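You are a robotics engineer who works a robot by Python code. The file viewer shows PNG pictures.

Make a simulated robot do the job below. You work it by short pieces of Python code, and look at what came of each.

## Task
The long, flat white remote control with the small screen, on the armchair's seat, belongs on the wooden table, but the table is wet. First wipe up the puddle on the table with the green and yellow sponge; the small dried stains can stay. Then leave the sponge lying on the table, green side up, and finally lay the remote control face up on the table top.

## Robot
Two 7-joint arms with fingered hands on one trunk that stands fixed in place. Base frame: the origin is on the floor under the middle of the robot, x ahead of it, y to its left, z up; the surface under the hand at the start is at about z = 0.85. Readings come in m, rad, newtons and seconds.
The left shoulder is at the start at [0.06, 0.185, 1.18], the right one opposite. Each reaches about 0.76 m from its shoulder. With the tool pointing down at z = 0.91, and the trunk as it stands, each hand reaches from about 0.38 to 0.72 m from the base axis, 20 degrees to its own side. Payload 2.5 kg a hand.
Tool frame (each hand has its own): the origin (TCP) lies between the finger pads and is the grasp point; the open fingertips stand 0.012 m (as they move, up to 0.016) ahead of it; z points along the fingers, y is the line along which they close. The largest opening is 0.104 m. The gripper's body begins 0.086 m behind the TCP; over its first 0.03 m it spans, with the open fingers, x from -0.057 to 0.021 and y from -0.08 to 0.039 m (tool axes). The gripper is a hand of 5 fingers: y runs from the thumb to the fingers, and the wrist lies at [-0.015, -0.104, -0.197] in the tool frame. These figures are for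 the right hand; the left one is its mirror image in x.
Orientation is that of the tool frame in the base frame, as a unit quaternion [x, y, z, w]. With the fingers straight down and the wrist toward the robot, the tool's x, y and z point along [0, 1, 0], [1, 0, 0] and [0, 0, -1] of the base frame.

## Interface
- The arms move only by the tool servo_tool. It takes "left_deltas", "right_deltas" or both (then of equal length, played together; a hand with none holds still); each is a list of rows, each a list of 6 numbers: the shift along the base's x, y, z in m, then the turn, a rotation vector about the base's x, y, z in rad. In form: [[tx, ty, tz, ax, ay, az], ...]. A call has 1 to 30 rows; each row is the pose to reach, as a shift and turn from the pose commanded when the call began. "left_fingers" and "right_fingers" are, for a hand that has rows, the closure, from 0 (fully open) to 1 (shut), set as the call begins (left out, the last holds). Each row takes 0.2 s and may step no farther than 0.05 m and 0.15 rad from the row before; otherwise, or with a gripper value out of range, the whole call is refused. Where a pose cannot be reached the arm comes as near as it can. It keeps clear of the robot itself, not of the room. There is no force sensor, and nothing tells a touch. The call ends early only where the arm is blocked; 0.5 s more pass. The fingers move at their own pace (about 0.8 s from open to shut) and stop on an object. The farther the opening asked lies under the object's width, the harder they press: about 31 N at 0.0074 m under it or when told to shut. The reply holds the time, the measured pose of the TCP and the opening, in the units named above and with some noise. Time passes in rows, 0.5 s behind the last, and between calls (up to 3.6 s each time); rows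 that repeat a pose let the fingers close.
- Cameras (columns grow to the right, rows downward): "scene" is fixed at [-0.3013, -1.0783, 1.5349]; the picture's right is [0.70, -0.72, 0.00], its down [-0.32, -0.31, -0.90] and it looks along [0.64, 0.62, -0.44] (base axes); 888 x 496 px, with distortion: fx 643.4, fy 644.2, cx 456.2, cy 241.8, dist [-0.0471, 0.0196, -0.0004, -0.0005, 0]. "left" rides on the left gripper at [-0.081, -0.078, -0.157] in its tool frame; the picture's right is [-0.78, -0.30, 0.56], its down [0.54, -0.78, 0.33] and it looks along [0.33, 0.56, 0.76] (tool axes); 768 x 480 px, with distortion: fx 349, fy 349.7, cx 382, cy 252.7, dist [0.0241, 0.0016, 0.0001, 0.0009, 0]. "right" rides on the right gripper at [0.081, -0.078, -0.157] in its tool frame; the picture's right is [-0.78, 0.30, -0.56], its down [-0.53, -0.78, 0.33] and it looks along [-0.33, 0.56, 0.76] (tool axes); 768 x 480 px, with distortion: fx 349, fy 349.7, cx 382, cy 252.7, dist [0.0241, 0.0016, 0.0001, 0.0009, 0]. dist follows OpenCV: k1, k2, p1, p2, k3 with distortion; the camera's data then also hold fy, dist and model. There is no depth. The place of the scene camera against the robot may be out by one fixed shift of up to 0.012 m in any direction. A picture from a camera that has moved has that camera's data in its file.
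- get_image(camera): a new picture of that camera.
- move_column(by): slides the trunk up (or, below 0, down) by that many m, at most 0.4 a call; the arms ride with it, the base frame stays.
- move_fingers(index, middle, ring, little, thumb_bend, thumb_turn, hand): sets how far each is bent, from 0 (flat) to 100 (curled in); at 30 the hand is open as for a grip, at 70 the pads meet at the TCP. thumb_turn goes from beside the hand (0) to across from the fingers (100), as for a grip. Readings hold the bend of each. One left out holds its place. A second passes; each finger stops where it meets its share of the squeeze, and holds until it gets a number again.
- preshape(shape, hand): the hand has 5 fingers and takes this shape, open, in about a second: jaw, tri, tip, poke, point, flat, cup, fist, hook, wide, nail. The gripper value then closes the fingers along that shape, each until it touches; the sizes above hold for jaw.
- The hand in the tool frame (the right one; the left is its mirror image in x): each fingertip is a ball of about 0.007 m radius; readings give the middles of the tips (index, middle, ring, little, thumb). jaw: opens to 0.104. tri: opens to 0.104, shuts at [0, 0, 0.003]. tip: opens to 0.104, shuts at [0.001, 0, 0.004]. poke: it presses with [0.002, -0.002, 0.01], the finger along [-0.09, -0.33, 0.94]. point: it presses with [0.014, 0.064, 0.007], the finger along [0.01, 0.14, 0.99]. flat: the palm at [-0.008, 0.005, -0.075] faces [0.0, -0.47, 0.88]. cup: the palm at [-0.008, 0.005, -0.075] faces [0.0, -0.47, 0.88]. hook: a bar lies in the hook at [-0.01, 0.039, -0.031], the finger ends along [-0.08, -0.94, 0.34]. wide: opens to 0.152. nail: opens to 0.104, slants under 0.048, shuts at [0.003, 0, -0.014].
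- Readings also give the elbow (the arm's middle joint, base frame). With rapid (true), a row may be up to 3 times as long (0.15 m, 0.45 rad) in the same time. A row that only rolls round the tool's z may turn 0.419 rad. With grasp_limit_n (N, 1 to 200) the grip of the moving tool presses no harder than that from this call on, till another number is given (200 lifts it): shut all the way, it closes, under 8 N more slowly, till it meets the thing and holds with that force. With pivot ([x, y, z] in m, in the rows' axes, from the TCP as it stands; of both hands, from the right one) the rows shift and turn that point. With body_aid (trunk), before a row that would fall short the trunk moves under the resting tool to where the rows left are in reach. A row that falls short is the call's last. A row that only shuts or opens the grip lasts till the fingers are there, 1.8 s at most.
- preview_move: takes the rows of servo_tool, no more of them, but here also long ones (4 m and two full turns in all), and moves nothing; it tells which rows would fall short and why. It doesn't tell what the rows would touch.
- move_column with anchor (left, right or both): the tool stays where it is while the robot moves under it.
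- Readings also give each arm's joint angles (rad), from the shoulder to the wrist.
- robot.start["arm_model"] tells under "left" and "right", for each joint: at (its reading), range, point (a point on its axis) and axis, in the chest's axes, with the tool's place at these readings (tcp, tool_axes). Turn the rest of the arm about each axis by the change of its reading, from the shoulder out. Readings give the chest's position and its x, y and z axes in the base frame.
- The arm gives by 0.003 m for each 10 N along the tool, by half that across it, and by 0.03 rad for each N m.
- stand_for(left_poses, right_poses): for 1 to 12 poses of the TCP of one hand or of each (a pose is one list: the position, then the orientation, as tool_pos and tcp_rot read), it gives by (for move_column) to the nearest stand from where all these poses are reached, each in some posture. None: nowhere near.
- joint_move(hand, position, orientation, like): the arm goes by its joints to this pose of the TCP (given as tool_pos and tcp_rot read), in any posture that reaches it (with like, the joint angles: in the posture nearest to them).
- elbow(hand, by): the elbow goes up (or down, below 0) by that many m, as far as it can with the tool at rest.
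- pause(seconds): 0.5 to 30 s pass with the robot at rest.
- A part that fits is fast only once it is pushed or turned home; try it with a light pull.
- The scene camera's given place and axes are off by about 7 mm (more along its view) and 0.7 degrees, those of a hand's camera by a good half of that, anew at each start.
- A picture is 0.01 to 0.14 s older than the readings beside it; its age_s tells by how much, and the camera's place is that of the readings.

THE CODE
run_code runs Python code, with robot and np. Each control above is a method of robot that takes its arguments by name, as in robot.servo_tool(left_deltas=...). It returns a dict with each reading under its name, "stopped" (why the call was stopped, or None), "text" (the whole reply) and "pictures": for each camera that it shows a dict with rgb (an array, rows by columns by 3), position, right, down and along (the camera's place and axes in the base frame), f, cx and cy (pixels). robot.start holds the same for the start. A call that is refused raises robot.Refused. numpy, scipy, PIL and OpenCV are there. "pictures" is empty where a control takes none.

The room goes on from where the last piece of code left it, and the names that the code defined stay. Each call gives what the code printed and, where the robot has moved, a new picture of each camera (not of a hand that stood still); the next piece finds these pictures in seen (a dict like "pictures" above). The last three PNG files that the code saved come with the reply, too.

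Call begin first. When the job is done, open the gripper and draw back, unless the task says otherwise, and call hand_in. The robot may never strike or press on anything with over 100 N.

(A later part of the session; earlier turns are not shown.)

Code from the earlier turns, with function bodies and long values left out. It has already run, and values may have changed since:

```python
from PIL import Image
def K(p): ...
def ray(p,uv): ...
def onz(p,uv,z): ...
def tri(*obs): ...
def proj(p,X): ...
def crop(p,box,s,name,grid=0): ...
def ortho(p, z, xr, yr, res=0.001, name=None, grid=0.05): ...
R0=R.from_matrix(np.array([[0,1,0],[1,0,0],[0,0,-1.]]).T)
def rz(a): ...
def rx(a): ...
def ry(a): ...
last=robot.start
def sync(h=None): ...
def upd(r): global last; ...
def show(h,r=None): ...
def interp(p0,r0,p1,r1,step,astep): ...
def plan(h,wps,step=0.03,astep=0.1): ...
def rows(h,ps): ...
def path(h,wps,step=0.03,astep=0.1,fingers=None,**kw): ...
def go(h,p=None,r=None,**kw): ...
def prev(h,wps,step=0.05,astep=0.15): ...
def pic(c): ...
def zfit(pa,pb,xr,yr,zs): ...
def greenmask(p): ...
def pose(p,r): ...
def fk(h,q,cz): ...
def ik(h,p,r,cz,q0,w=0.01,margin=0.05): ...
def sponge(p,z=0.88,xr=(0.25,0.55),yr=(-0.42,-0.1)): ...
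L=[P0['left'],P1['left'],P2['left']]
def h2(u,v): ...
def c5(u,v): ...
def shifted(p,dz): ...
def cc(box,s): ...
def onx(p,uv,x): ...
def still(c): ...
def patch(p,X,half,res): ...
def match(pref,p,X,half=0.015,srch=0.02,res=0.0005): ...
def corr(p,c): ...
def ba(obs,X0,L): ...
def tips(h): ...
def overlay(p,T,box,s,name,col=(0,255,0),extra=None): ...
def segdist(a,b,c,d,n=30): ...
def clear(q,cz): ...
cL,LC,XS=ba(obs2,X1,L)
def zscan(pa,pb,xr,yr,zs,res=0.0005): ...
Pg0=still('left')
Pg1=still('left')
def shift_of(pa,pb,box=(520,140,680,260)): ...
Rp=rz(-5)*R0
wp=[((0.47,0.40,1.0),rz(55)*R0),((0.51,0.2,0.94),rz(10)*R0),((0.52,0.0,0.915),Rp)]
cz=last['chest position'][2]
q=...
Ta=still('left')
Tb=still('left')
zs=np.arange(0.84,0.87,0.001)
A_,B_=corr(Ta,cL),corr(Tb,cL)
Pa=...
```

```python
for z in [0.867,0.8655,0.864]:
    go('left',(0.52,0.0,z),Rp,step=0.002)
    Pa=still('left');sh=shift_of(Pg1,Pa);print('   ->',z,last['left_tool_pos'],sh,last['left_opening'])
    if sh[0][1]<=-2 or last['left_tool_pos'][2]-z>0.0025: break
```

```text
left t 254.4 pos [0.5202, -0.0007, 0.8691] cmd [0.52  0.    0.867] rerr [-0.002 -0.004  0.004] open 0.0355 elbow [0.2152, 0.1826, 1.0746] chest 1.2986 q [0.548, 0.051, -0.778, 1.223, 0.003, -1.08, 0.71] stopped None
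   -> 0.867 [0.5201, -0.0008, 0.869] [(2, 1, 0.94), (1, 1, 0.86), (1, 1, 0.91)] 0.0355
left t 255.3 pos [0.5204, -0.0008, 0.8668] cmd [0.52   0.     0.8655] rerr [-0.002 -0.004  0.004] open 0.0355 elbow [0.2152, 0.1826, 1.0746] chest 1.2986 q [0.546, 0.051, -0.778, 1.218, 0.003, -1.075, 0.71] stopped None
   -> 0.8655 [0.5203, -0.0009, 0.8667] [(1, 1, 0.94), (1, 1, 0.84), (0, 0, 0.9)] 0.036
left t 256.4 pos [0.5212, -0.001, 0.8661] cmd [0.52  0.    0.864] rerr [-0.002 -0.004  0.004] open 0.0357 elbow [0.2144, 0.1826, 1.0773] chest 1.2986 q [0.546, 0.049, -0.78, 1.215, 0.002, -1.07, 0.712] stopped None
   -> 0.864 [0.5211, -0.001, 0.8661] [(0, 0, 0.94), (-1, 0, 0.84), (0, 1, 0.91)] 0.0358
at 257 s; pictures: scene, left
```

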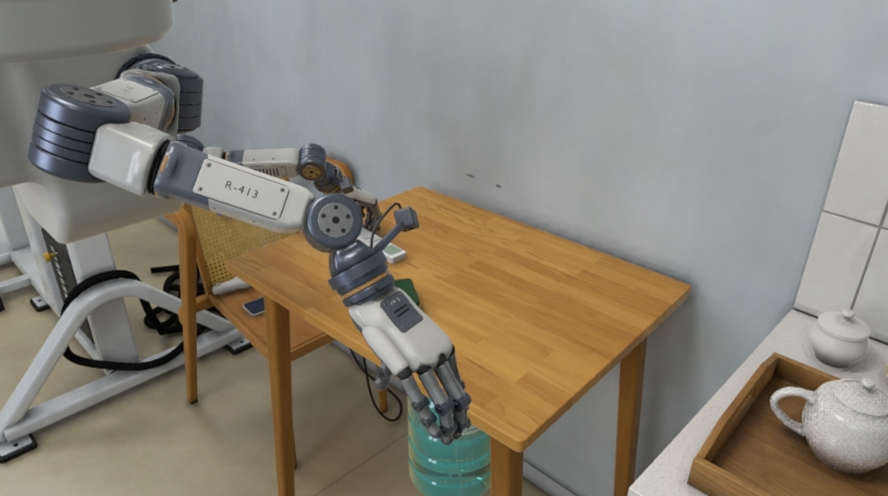

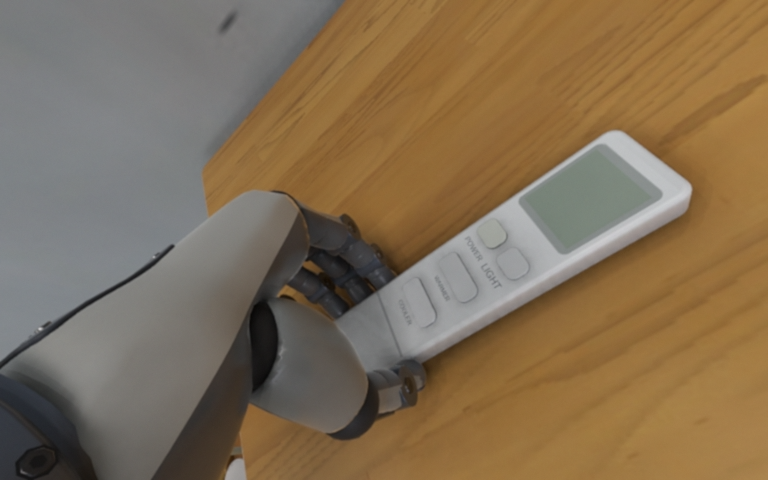

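```python
go('left',(0.52,0.0,0.8632),Rp,step=0.002)
for f in [0.58,0.45,0.3]:
    path('left',[(None,None)]*3,fingers=f);print(last['left_fingertips'])
Pa=still('left');print(shift_of(Pg1,Pa));Image.fromarray(Pa['rgb']).save('a.png')
go('left',(0.52,0.0,0.92),Rp,step=0.008)
go('left',(0.50,0.04,1.0),Rp,step=0.02,fingers=0.0)
```

```text
left t 257.6 pos [0.5213, -0.0011, 0.8657] cmd [0.52   0.     0.8632] rerr [-0.002 -0.004  0.004] open 0.0357 elbow [0.2122, 0.1831, 1.0793] chest 1.2986 q [0.546, 0.049, -0.78, 1.211, 0.002, -1.068, 0.712] stopped None
left t 258.7 pos [0.5203, -0.0017, 0.8644] cmd [0.52   0.     0.8632] rerr [-0.002 -0.004  0.004] open 0.0431 elbow [0.2122, 0.1831, 1.0793] chest 1.2986 q [0.546, 0.047, -0.78, 1.208, 0.0, -1.065, 0.712] stopped None
[[-0.0059, 0.0288, 0.0045], [0.0111, 0.0293, 0.0036], [0.0263, 0.0287, 0.0012], [0.0417, 0.0315, -0.0121], [-0.0009, -0.0299, 0.003]]
left t 259.9 pos [0.5202, -0.0018, 0.8645] cmd [0.52   0.     0.8632] rerr [-0.002 -0.004  0.004] open 0.0546 elbow [0.2122, 0.1831, 1.0793] chest 1.2986 q [0.546, 0.047, -0.78, 1.208, 0.0, -1.065, 0.712] stopped None
[[-0.0063, 0.0355, 0.0041], [0.0103, 0.036, 0.0042], [0.0275, 0.0357, 0.0022], [0.0416, 0.0367, -0.0129], [0.0004, -0.0361, 0.0032]]
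left t 261.1 pos [0.5203, -0.0018, 0.8645] cmd [0.52   0.     0.8632] rerr [-0.002 -0.004  0.004] open 0.0728 elbow [0.2122, 0.1831, 1.0793] chest 1.2986 q [0.546, 0.047, -0.78, 1.208, 0.0, -1.065, 0.712] stopped None
[[-0.0063, 0.0437, 0.0043], [0.0111, 0.0432, 0.0049], [0.0273, 0.0435, 0.001], [0.0425, 0.0453, -0.0129], [-0.0005, -0.0441, 0.0034]]
[(0, 0, 0.94), (-1, 0, 0.85), (-1, 1, 0.88)]
left t 263.6 pos [0.5219, -0.0001, 0.9214] cmd [0.52 0.   0.92] rerr [-0.002 -0.004  0.004] open 0.0728 elbow [0.2238, 0.1907, 1.0849] chest 1.2991 q [0.592, 0.082, -0.766, 1.393, 0.061, -1.26, 0.686] stopped None
left t 265.1 pos [0.5, 0.0397, 1.0023] cmd [0.5  0.04 1.  ] rerr [-0.003 -0.006  0.004] open 0.0988 elbow [0.2316, 0.2337, 1.1001] chest 1.2986 q [0.642, 0.239, -0.724, 1.744, 0.213, -1.541, 0.674] stopped None
at 265 s; pictures: scene, left, a.png
```

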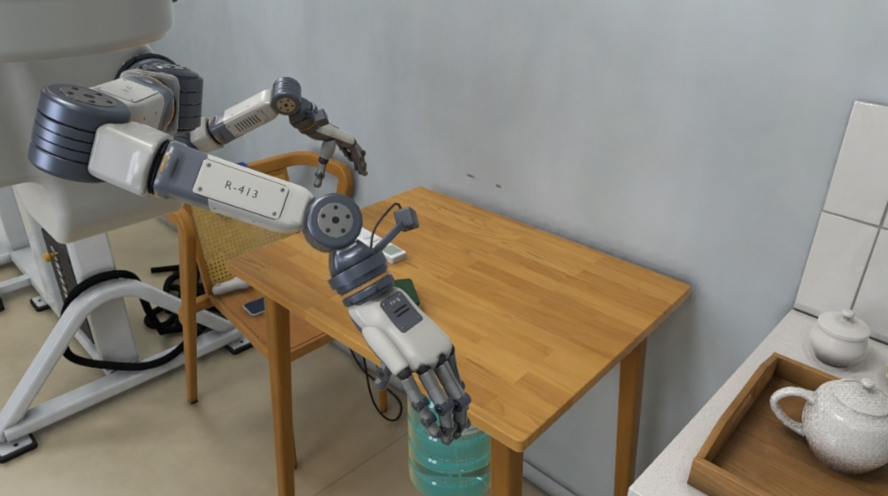

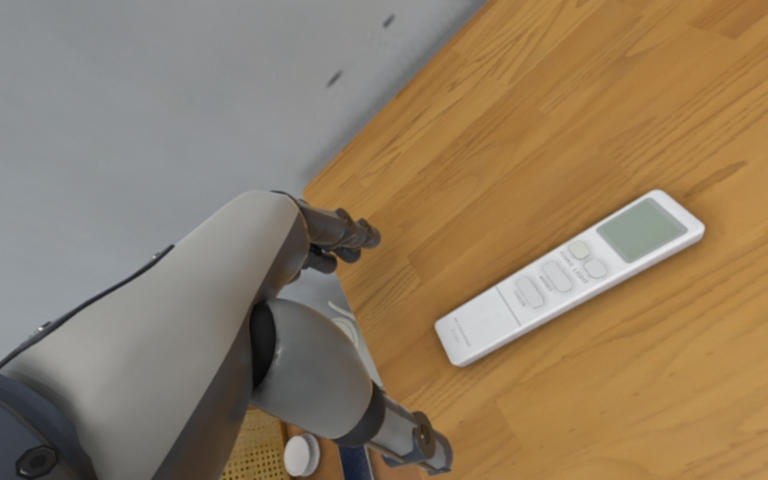

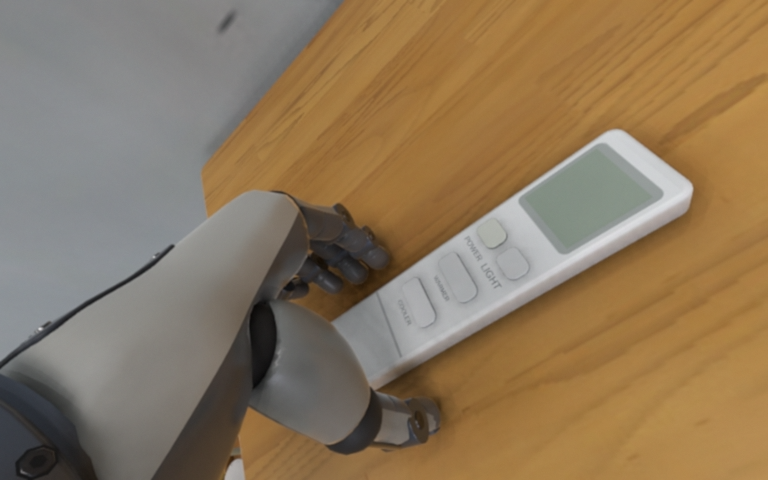

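```python
go('left',(0.38,0.06,1.08),R0,step=0.025)
Pa=still('left');Image.fromarray(Pa['rgb']).save('a.png')
path('left',[((0.42,0.25,1.12),R0),((0.42,0.42,1.12),R0)],step=0.025)
Pb=still('left')
Image.fromarray(np.hstack([L[3]['rgb'][150:460,380:680],Pb['rgb'][150:460,380:680]])).resize((1500,775),Image.BICUBIC).save('b.png')
sync('right')
path('right',[((0.25,-0.56,1.14),rz(-50)*R0),((0.40,-0.30,1.2),rz(-5)*R0)],step=0.03,fingers=0.0)
crop(pic('scene'),(200,170,560,400),4,'c.png')
```

```text
left t 266.8 pos [0.382, 0.0596, 1.0812] cmd [0.38 0.06 1.08] rerr [-0.001 -0.004 -0.003] open 0.0988 elbow [0.2483, 0.292, 1.143] chest 1.299 q [0.822, 0.473, -0.932, 2.342, 0.466, -2.007, 1.161] stopped None
left t 270.8 pos [0.4209, 0.4193, 1.1217] cmd [0.42 0.42 1.12] rerr [-0.003 -0.003 -0.006] open 0.0988 elbow [0.059, 0.4545, 1.3332] chest 1.2987 q [0.565, 1.73, -0.613, 1.808, 1.583, -0.857, 0.185] stopped None
right t 275.5 pos [0.4014, -0.301, 1.2012] cmd [ 0.4 -0.3  1.2] rerr [-0.009 -0.002 -0.005] open 0.0973 elbow [0.1055, -0.4517, 1.2986] chest 1.2988 q [1.204, 1.47, -0.771, 2.176, 1.332, -1.487, 0.756] stopped None
at 276 s; pictures: scene, right, left, a.png, b.png, c.png
```

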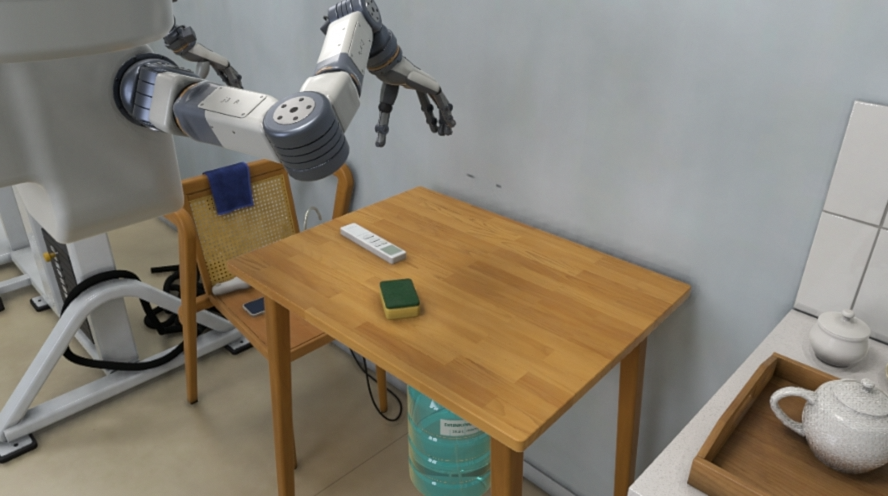

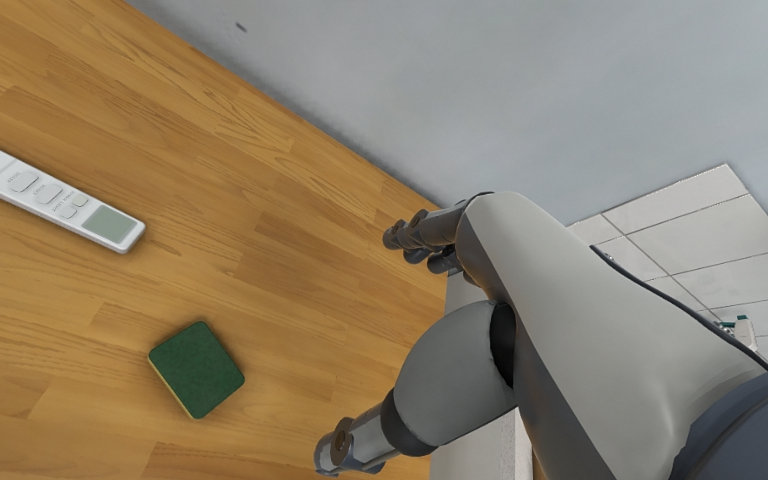

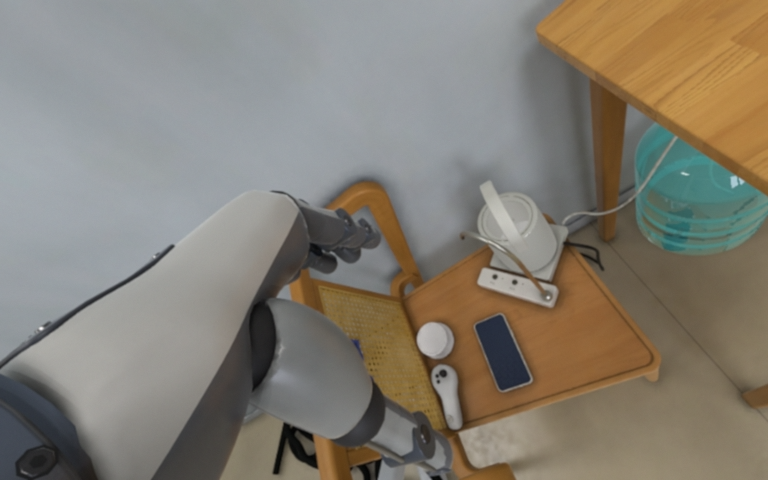

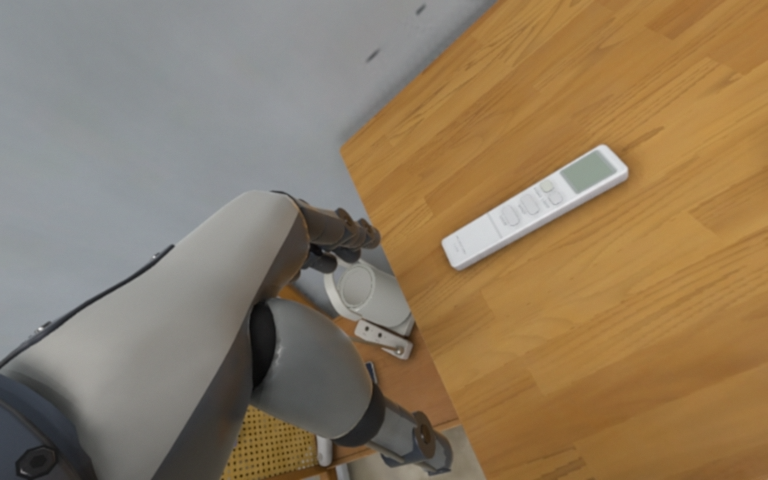

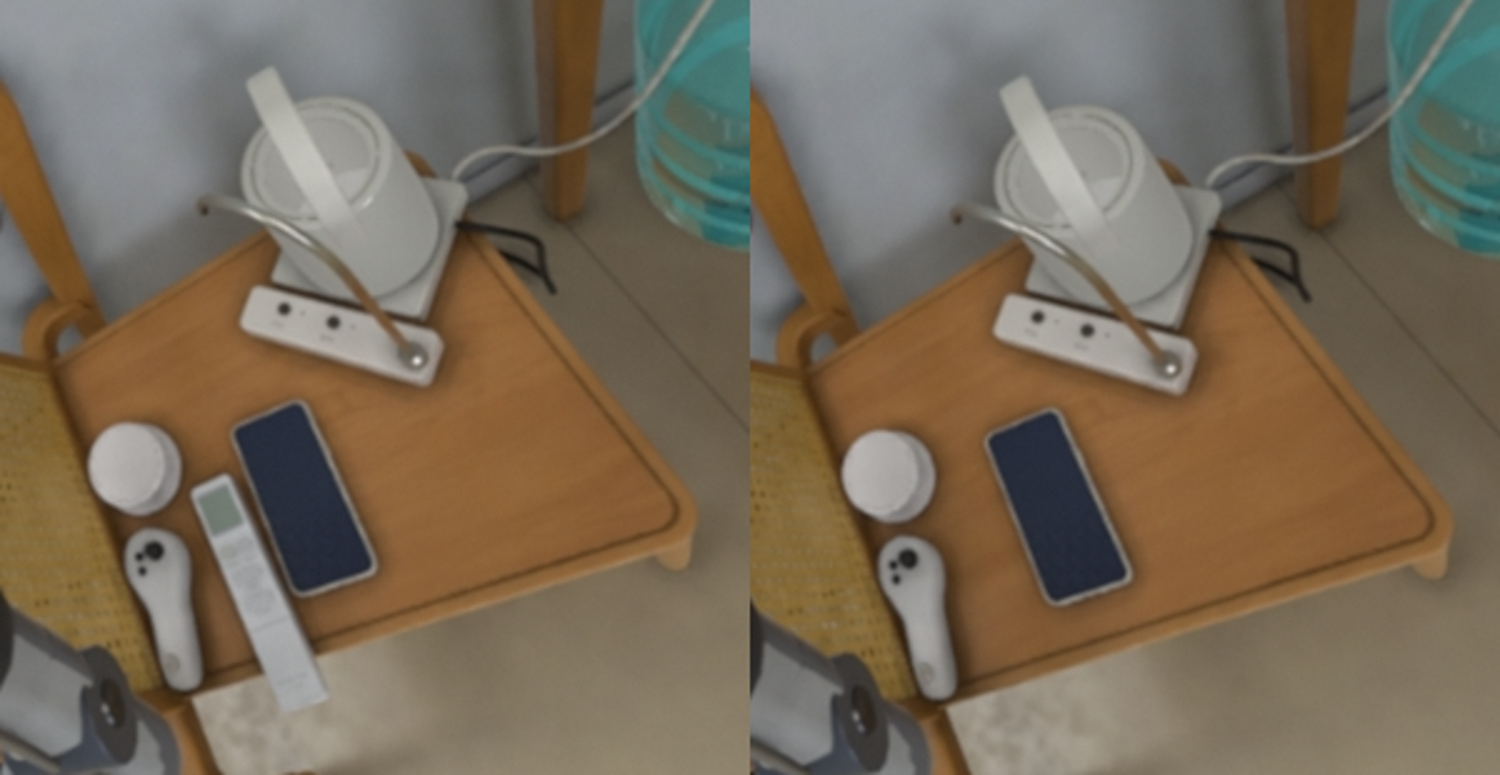

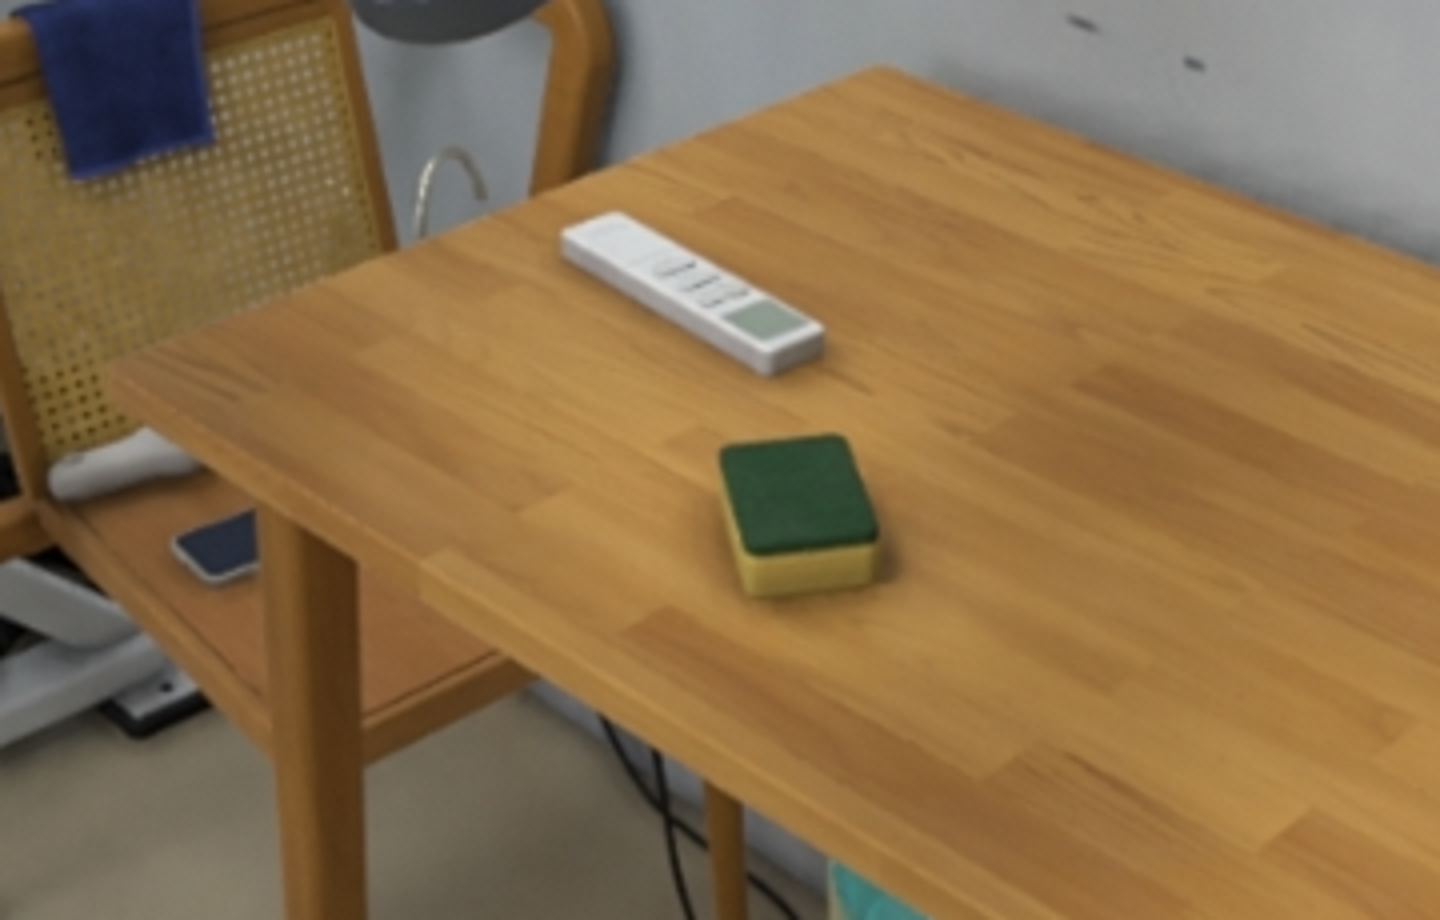

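Request:
hand_in()

```text
Handed in.
```

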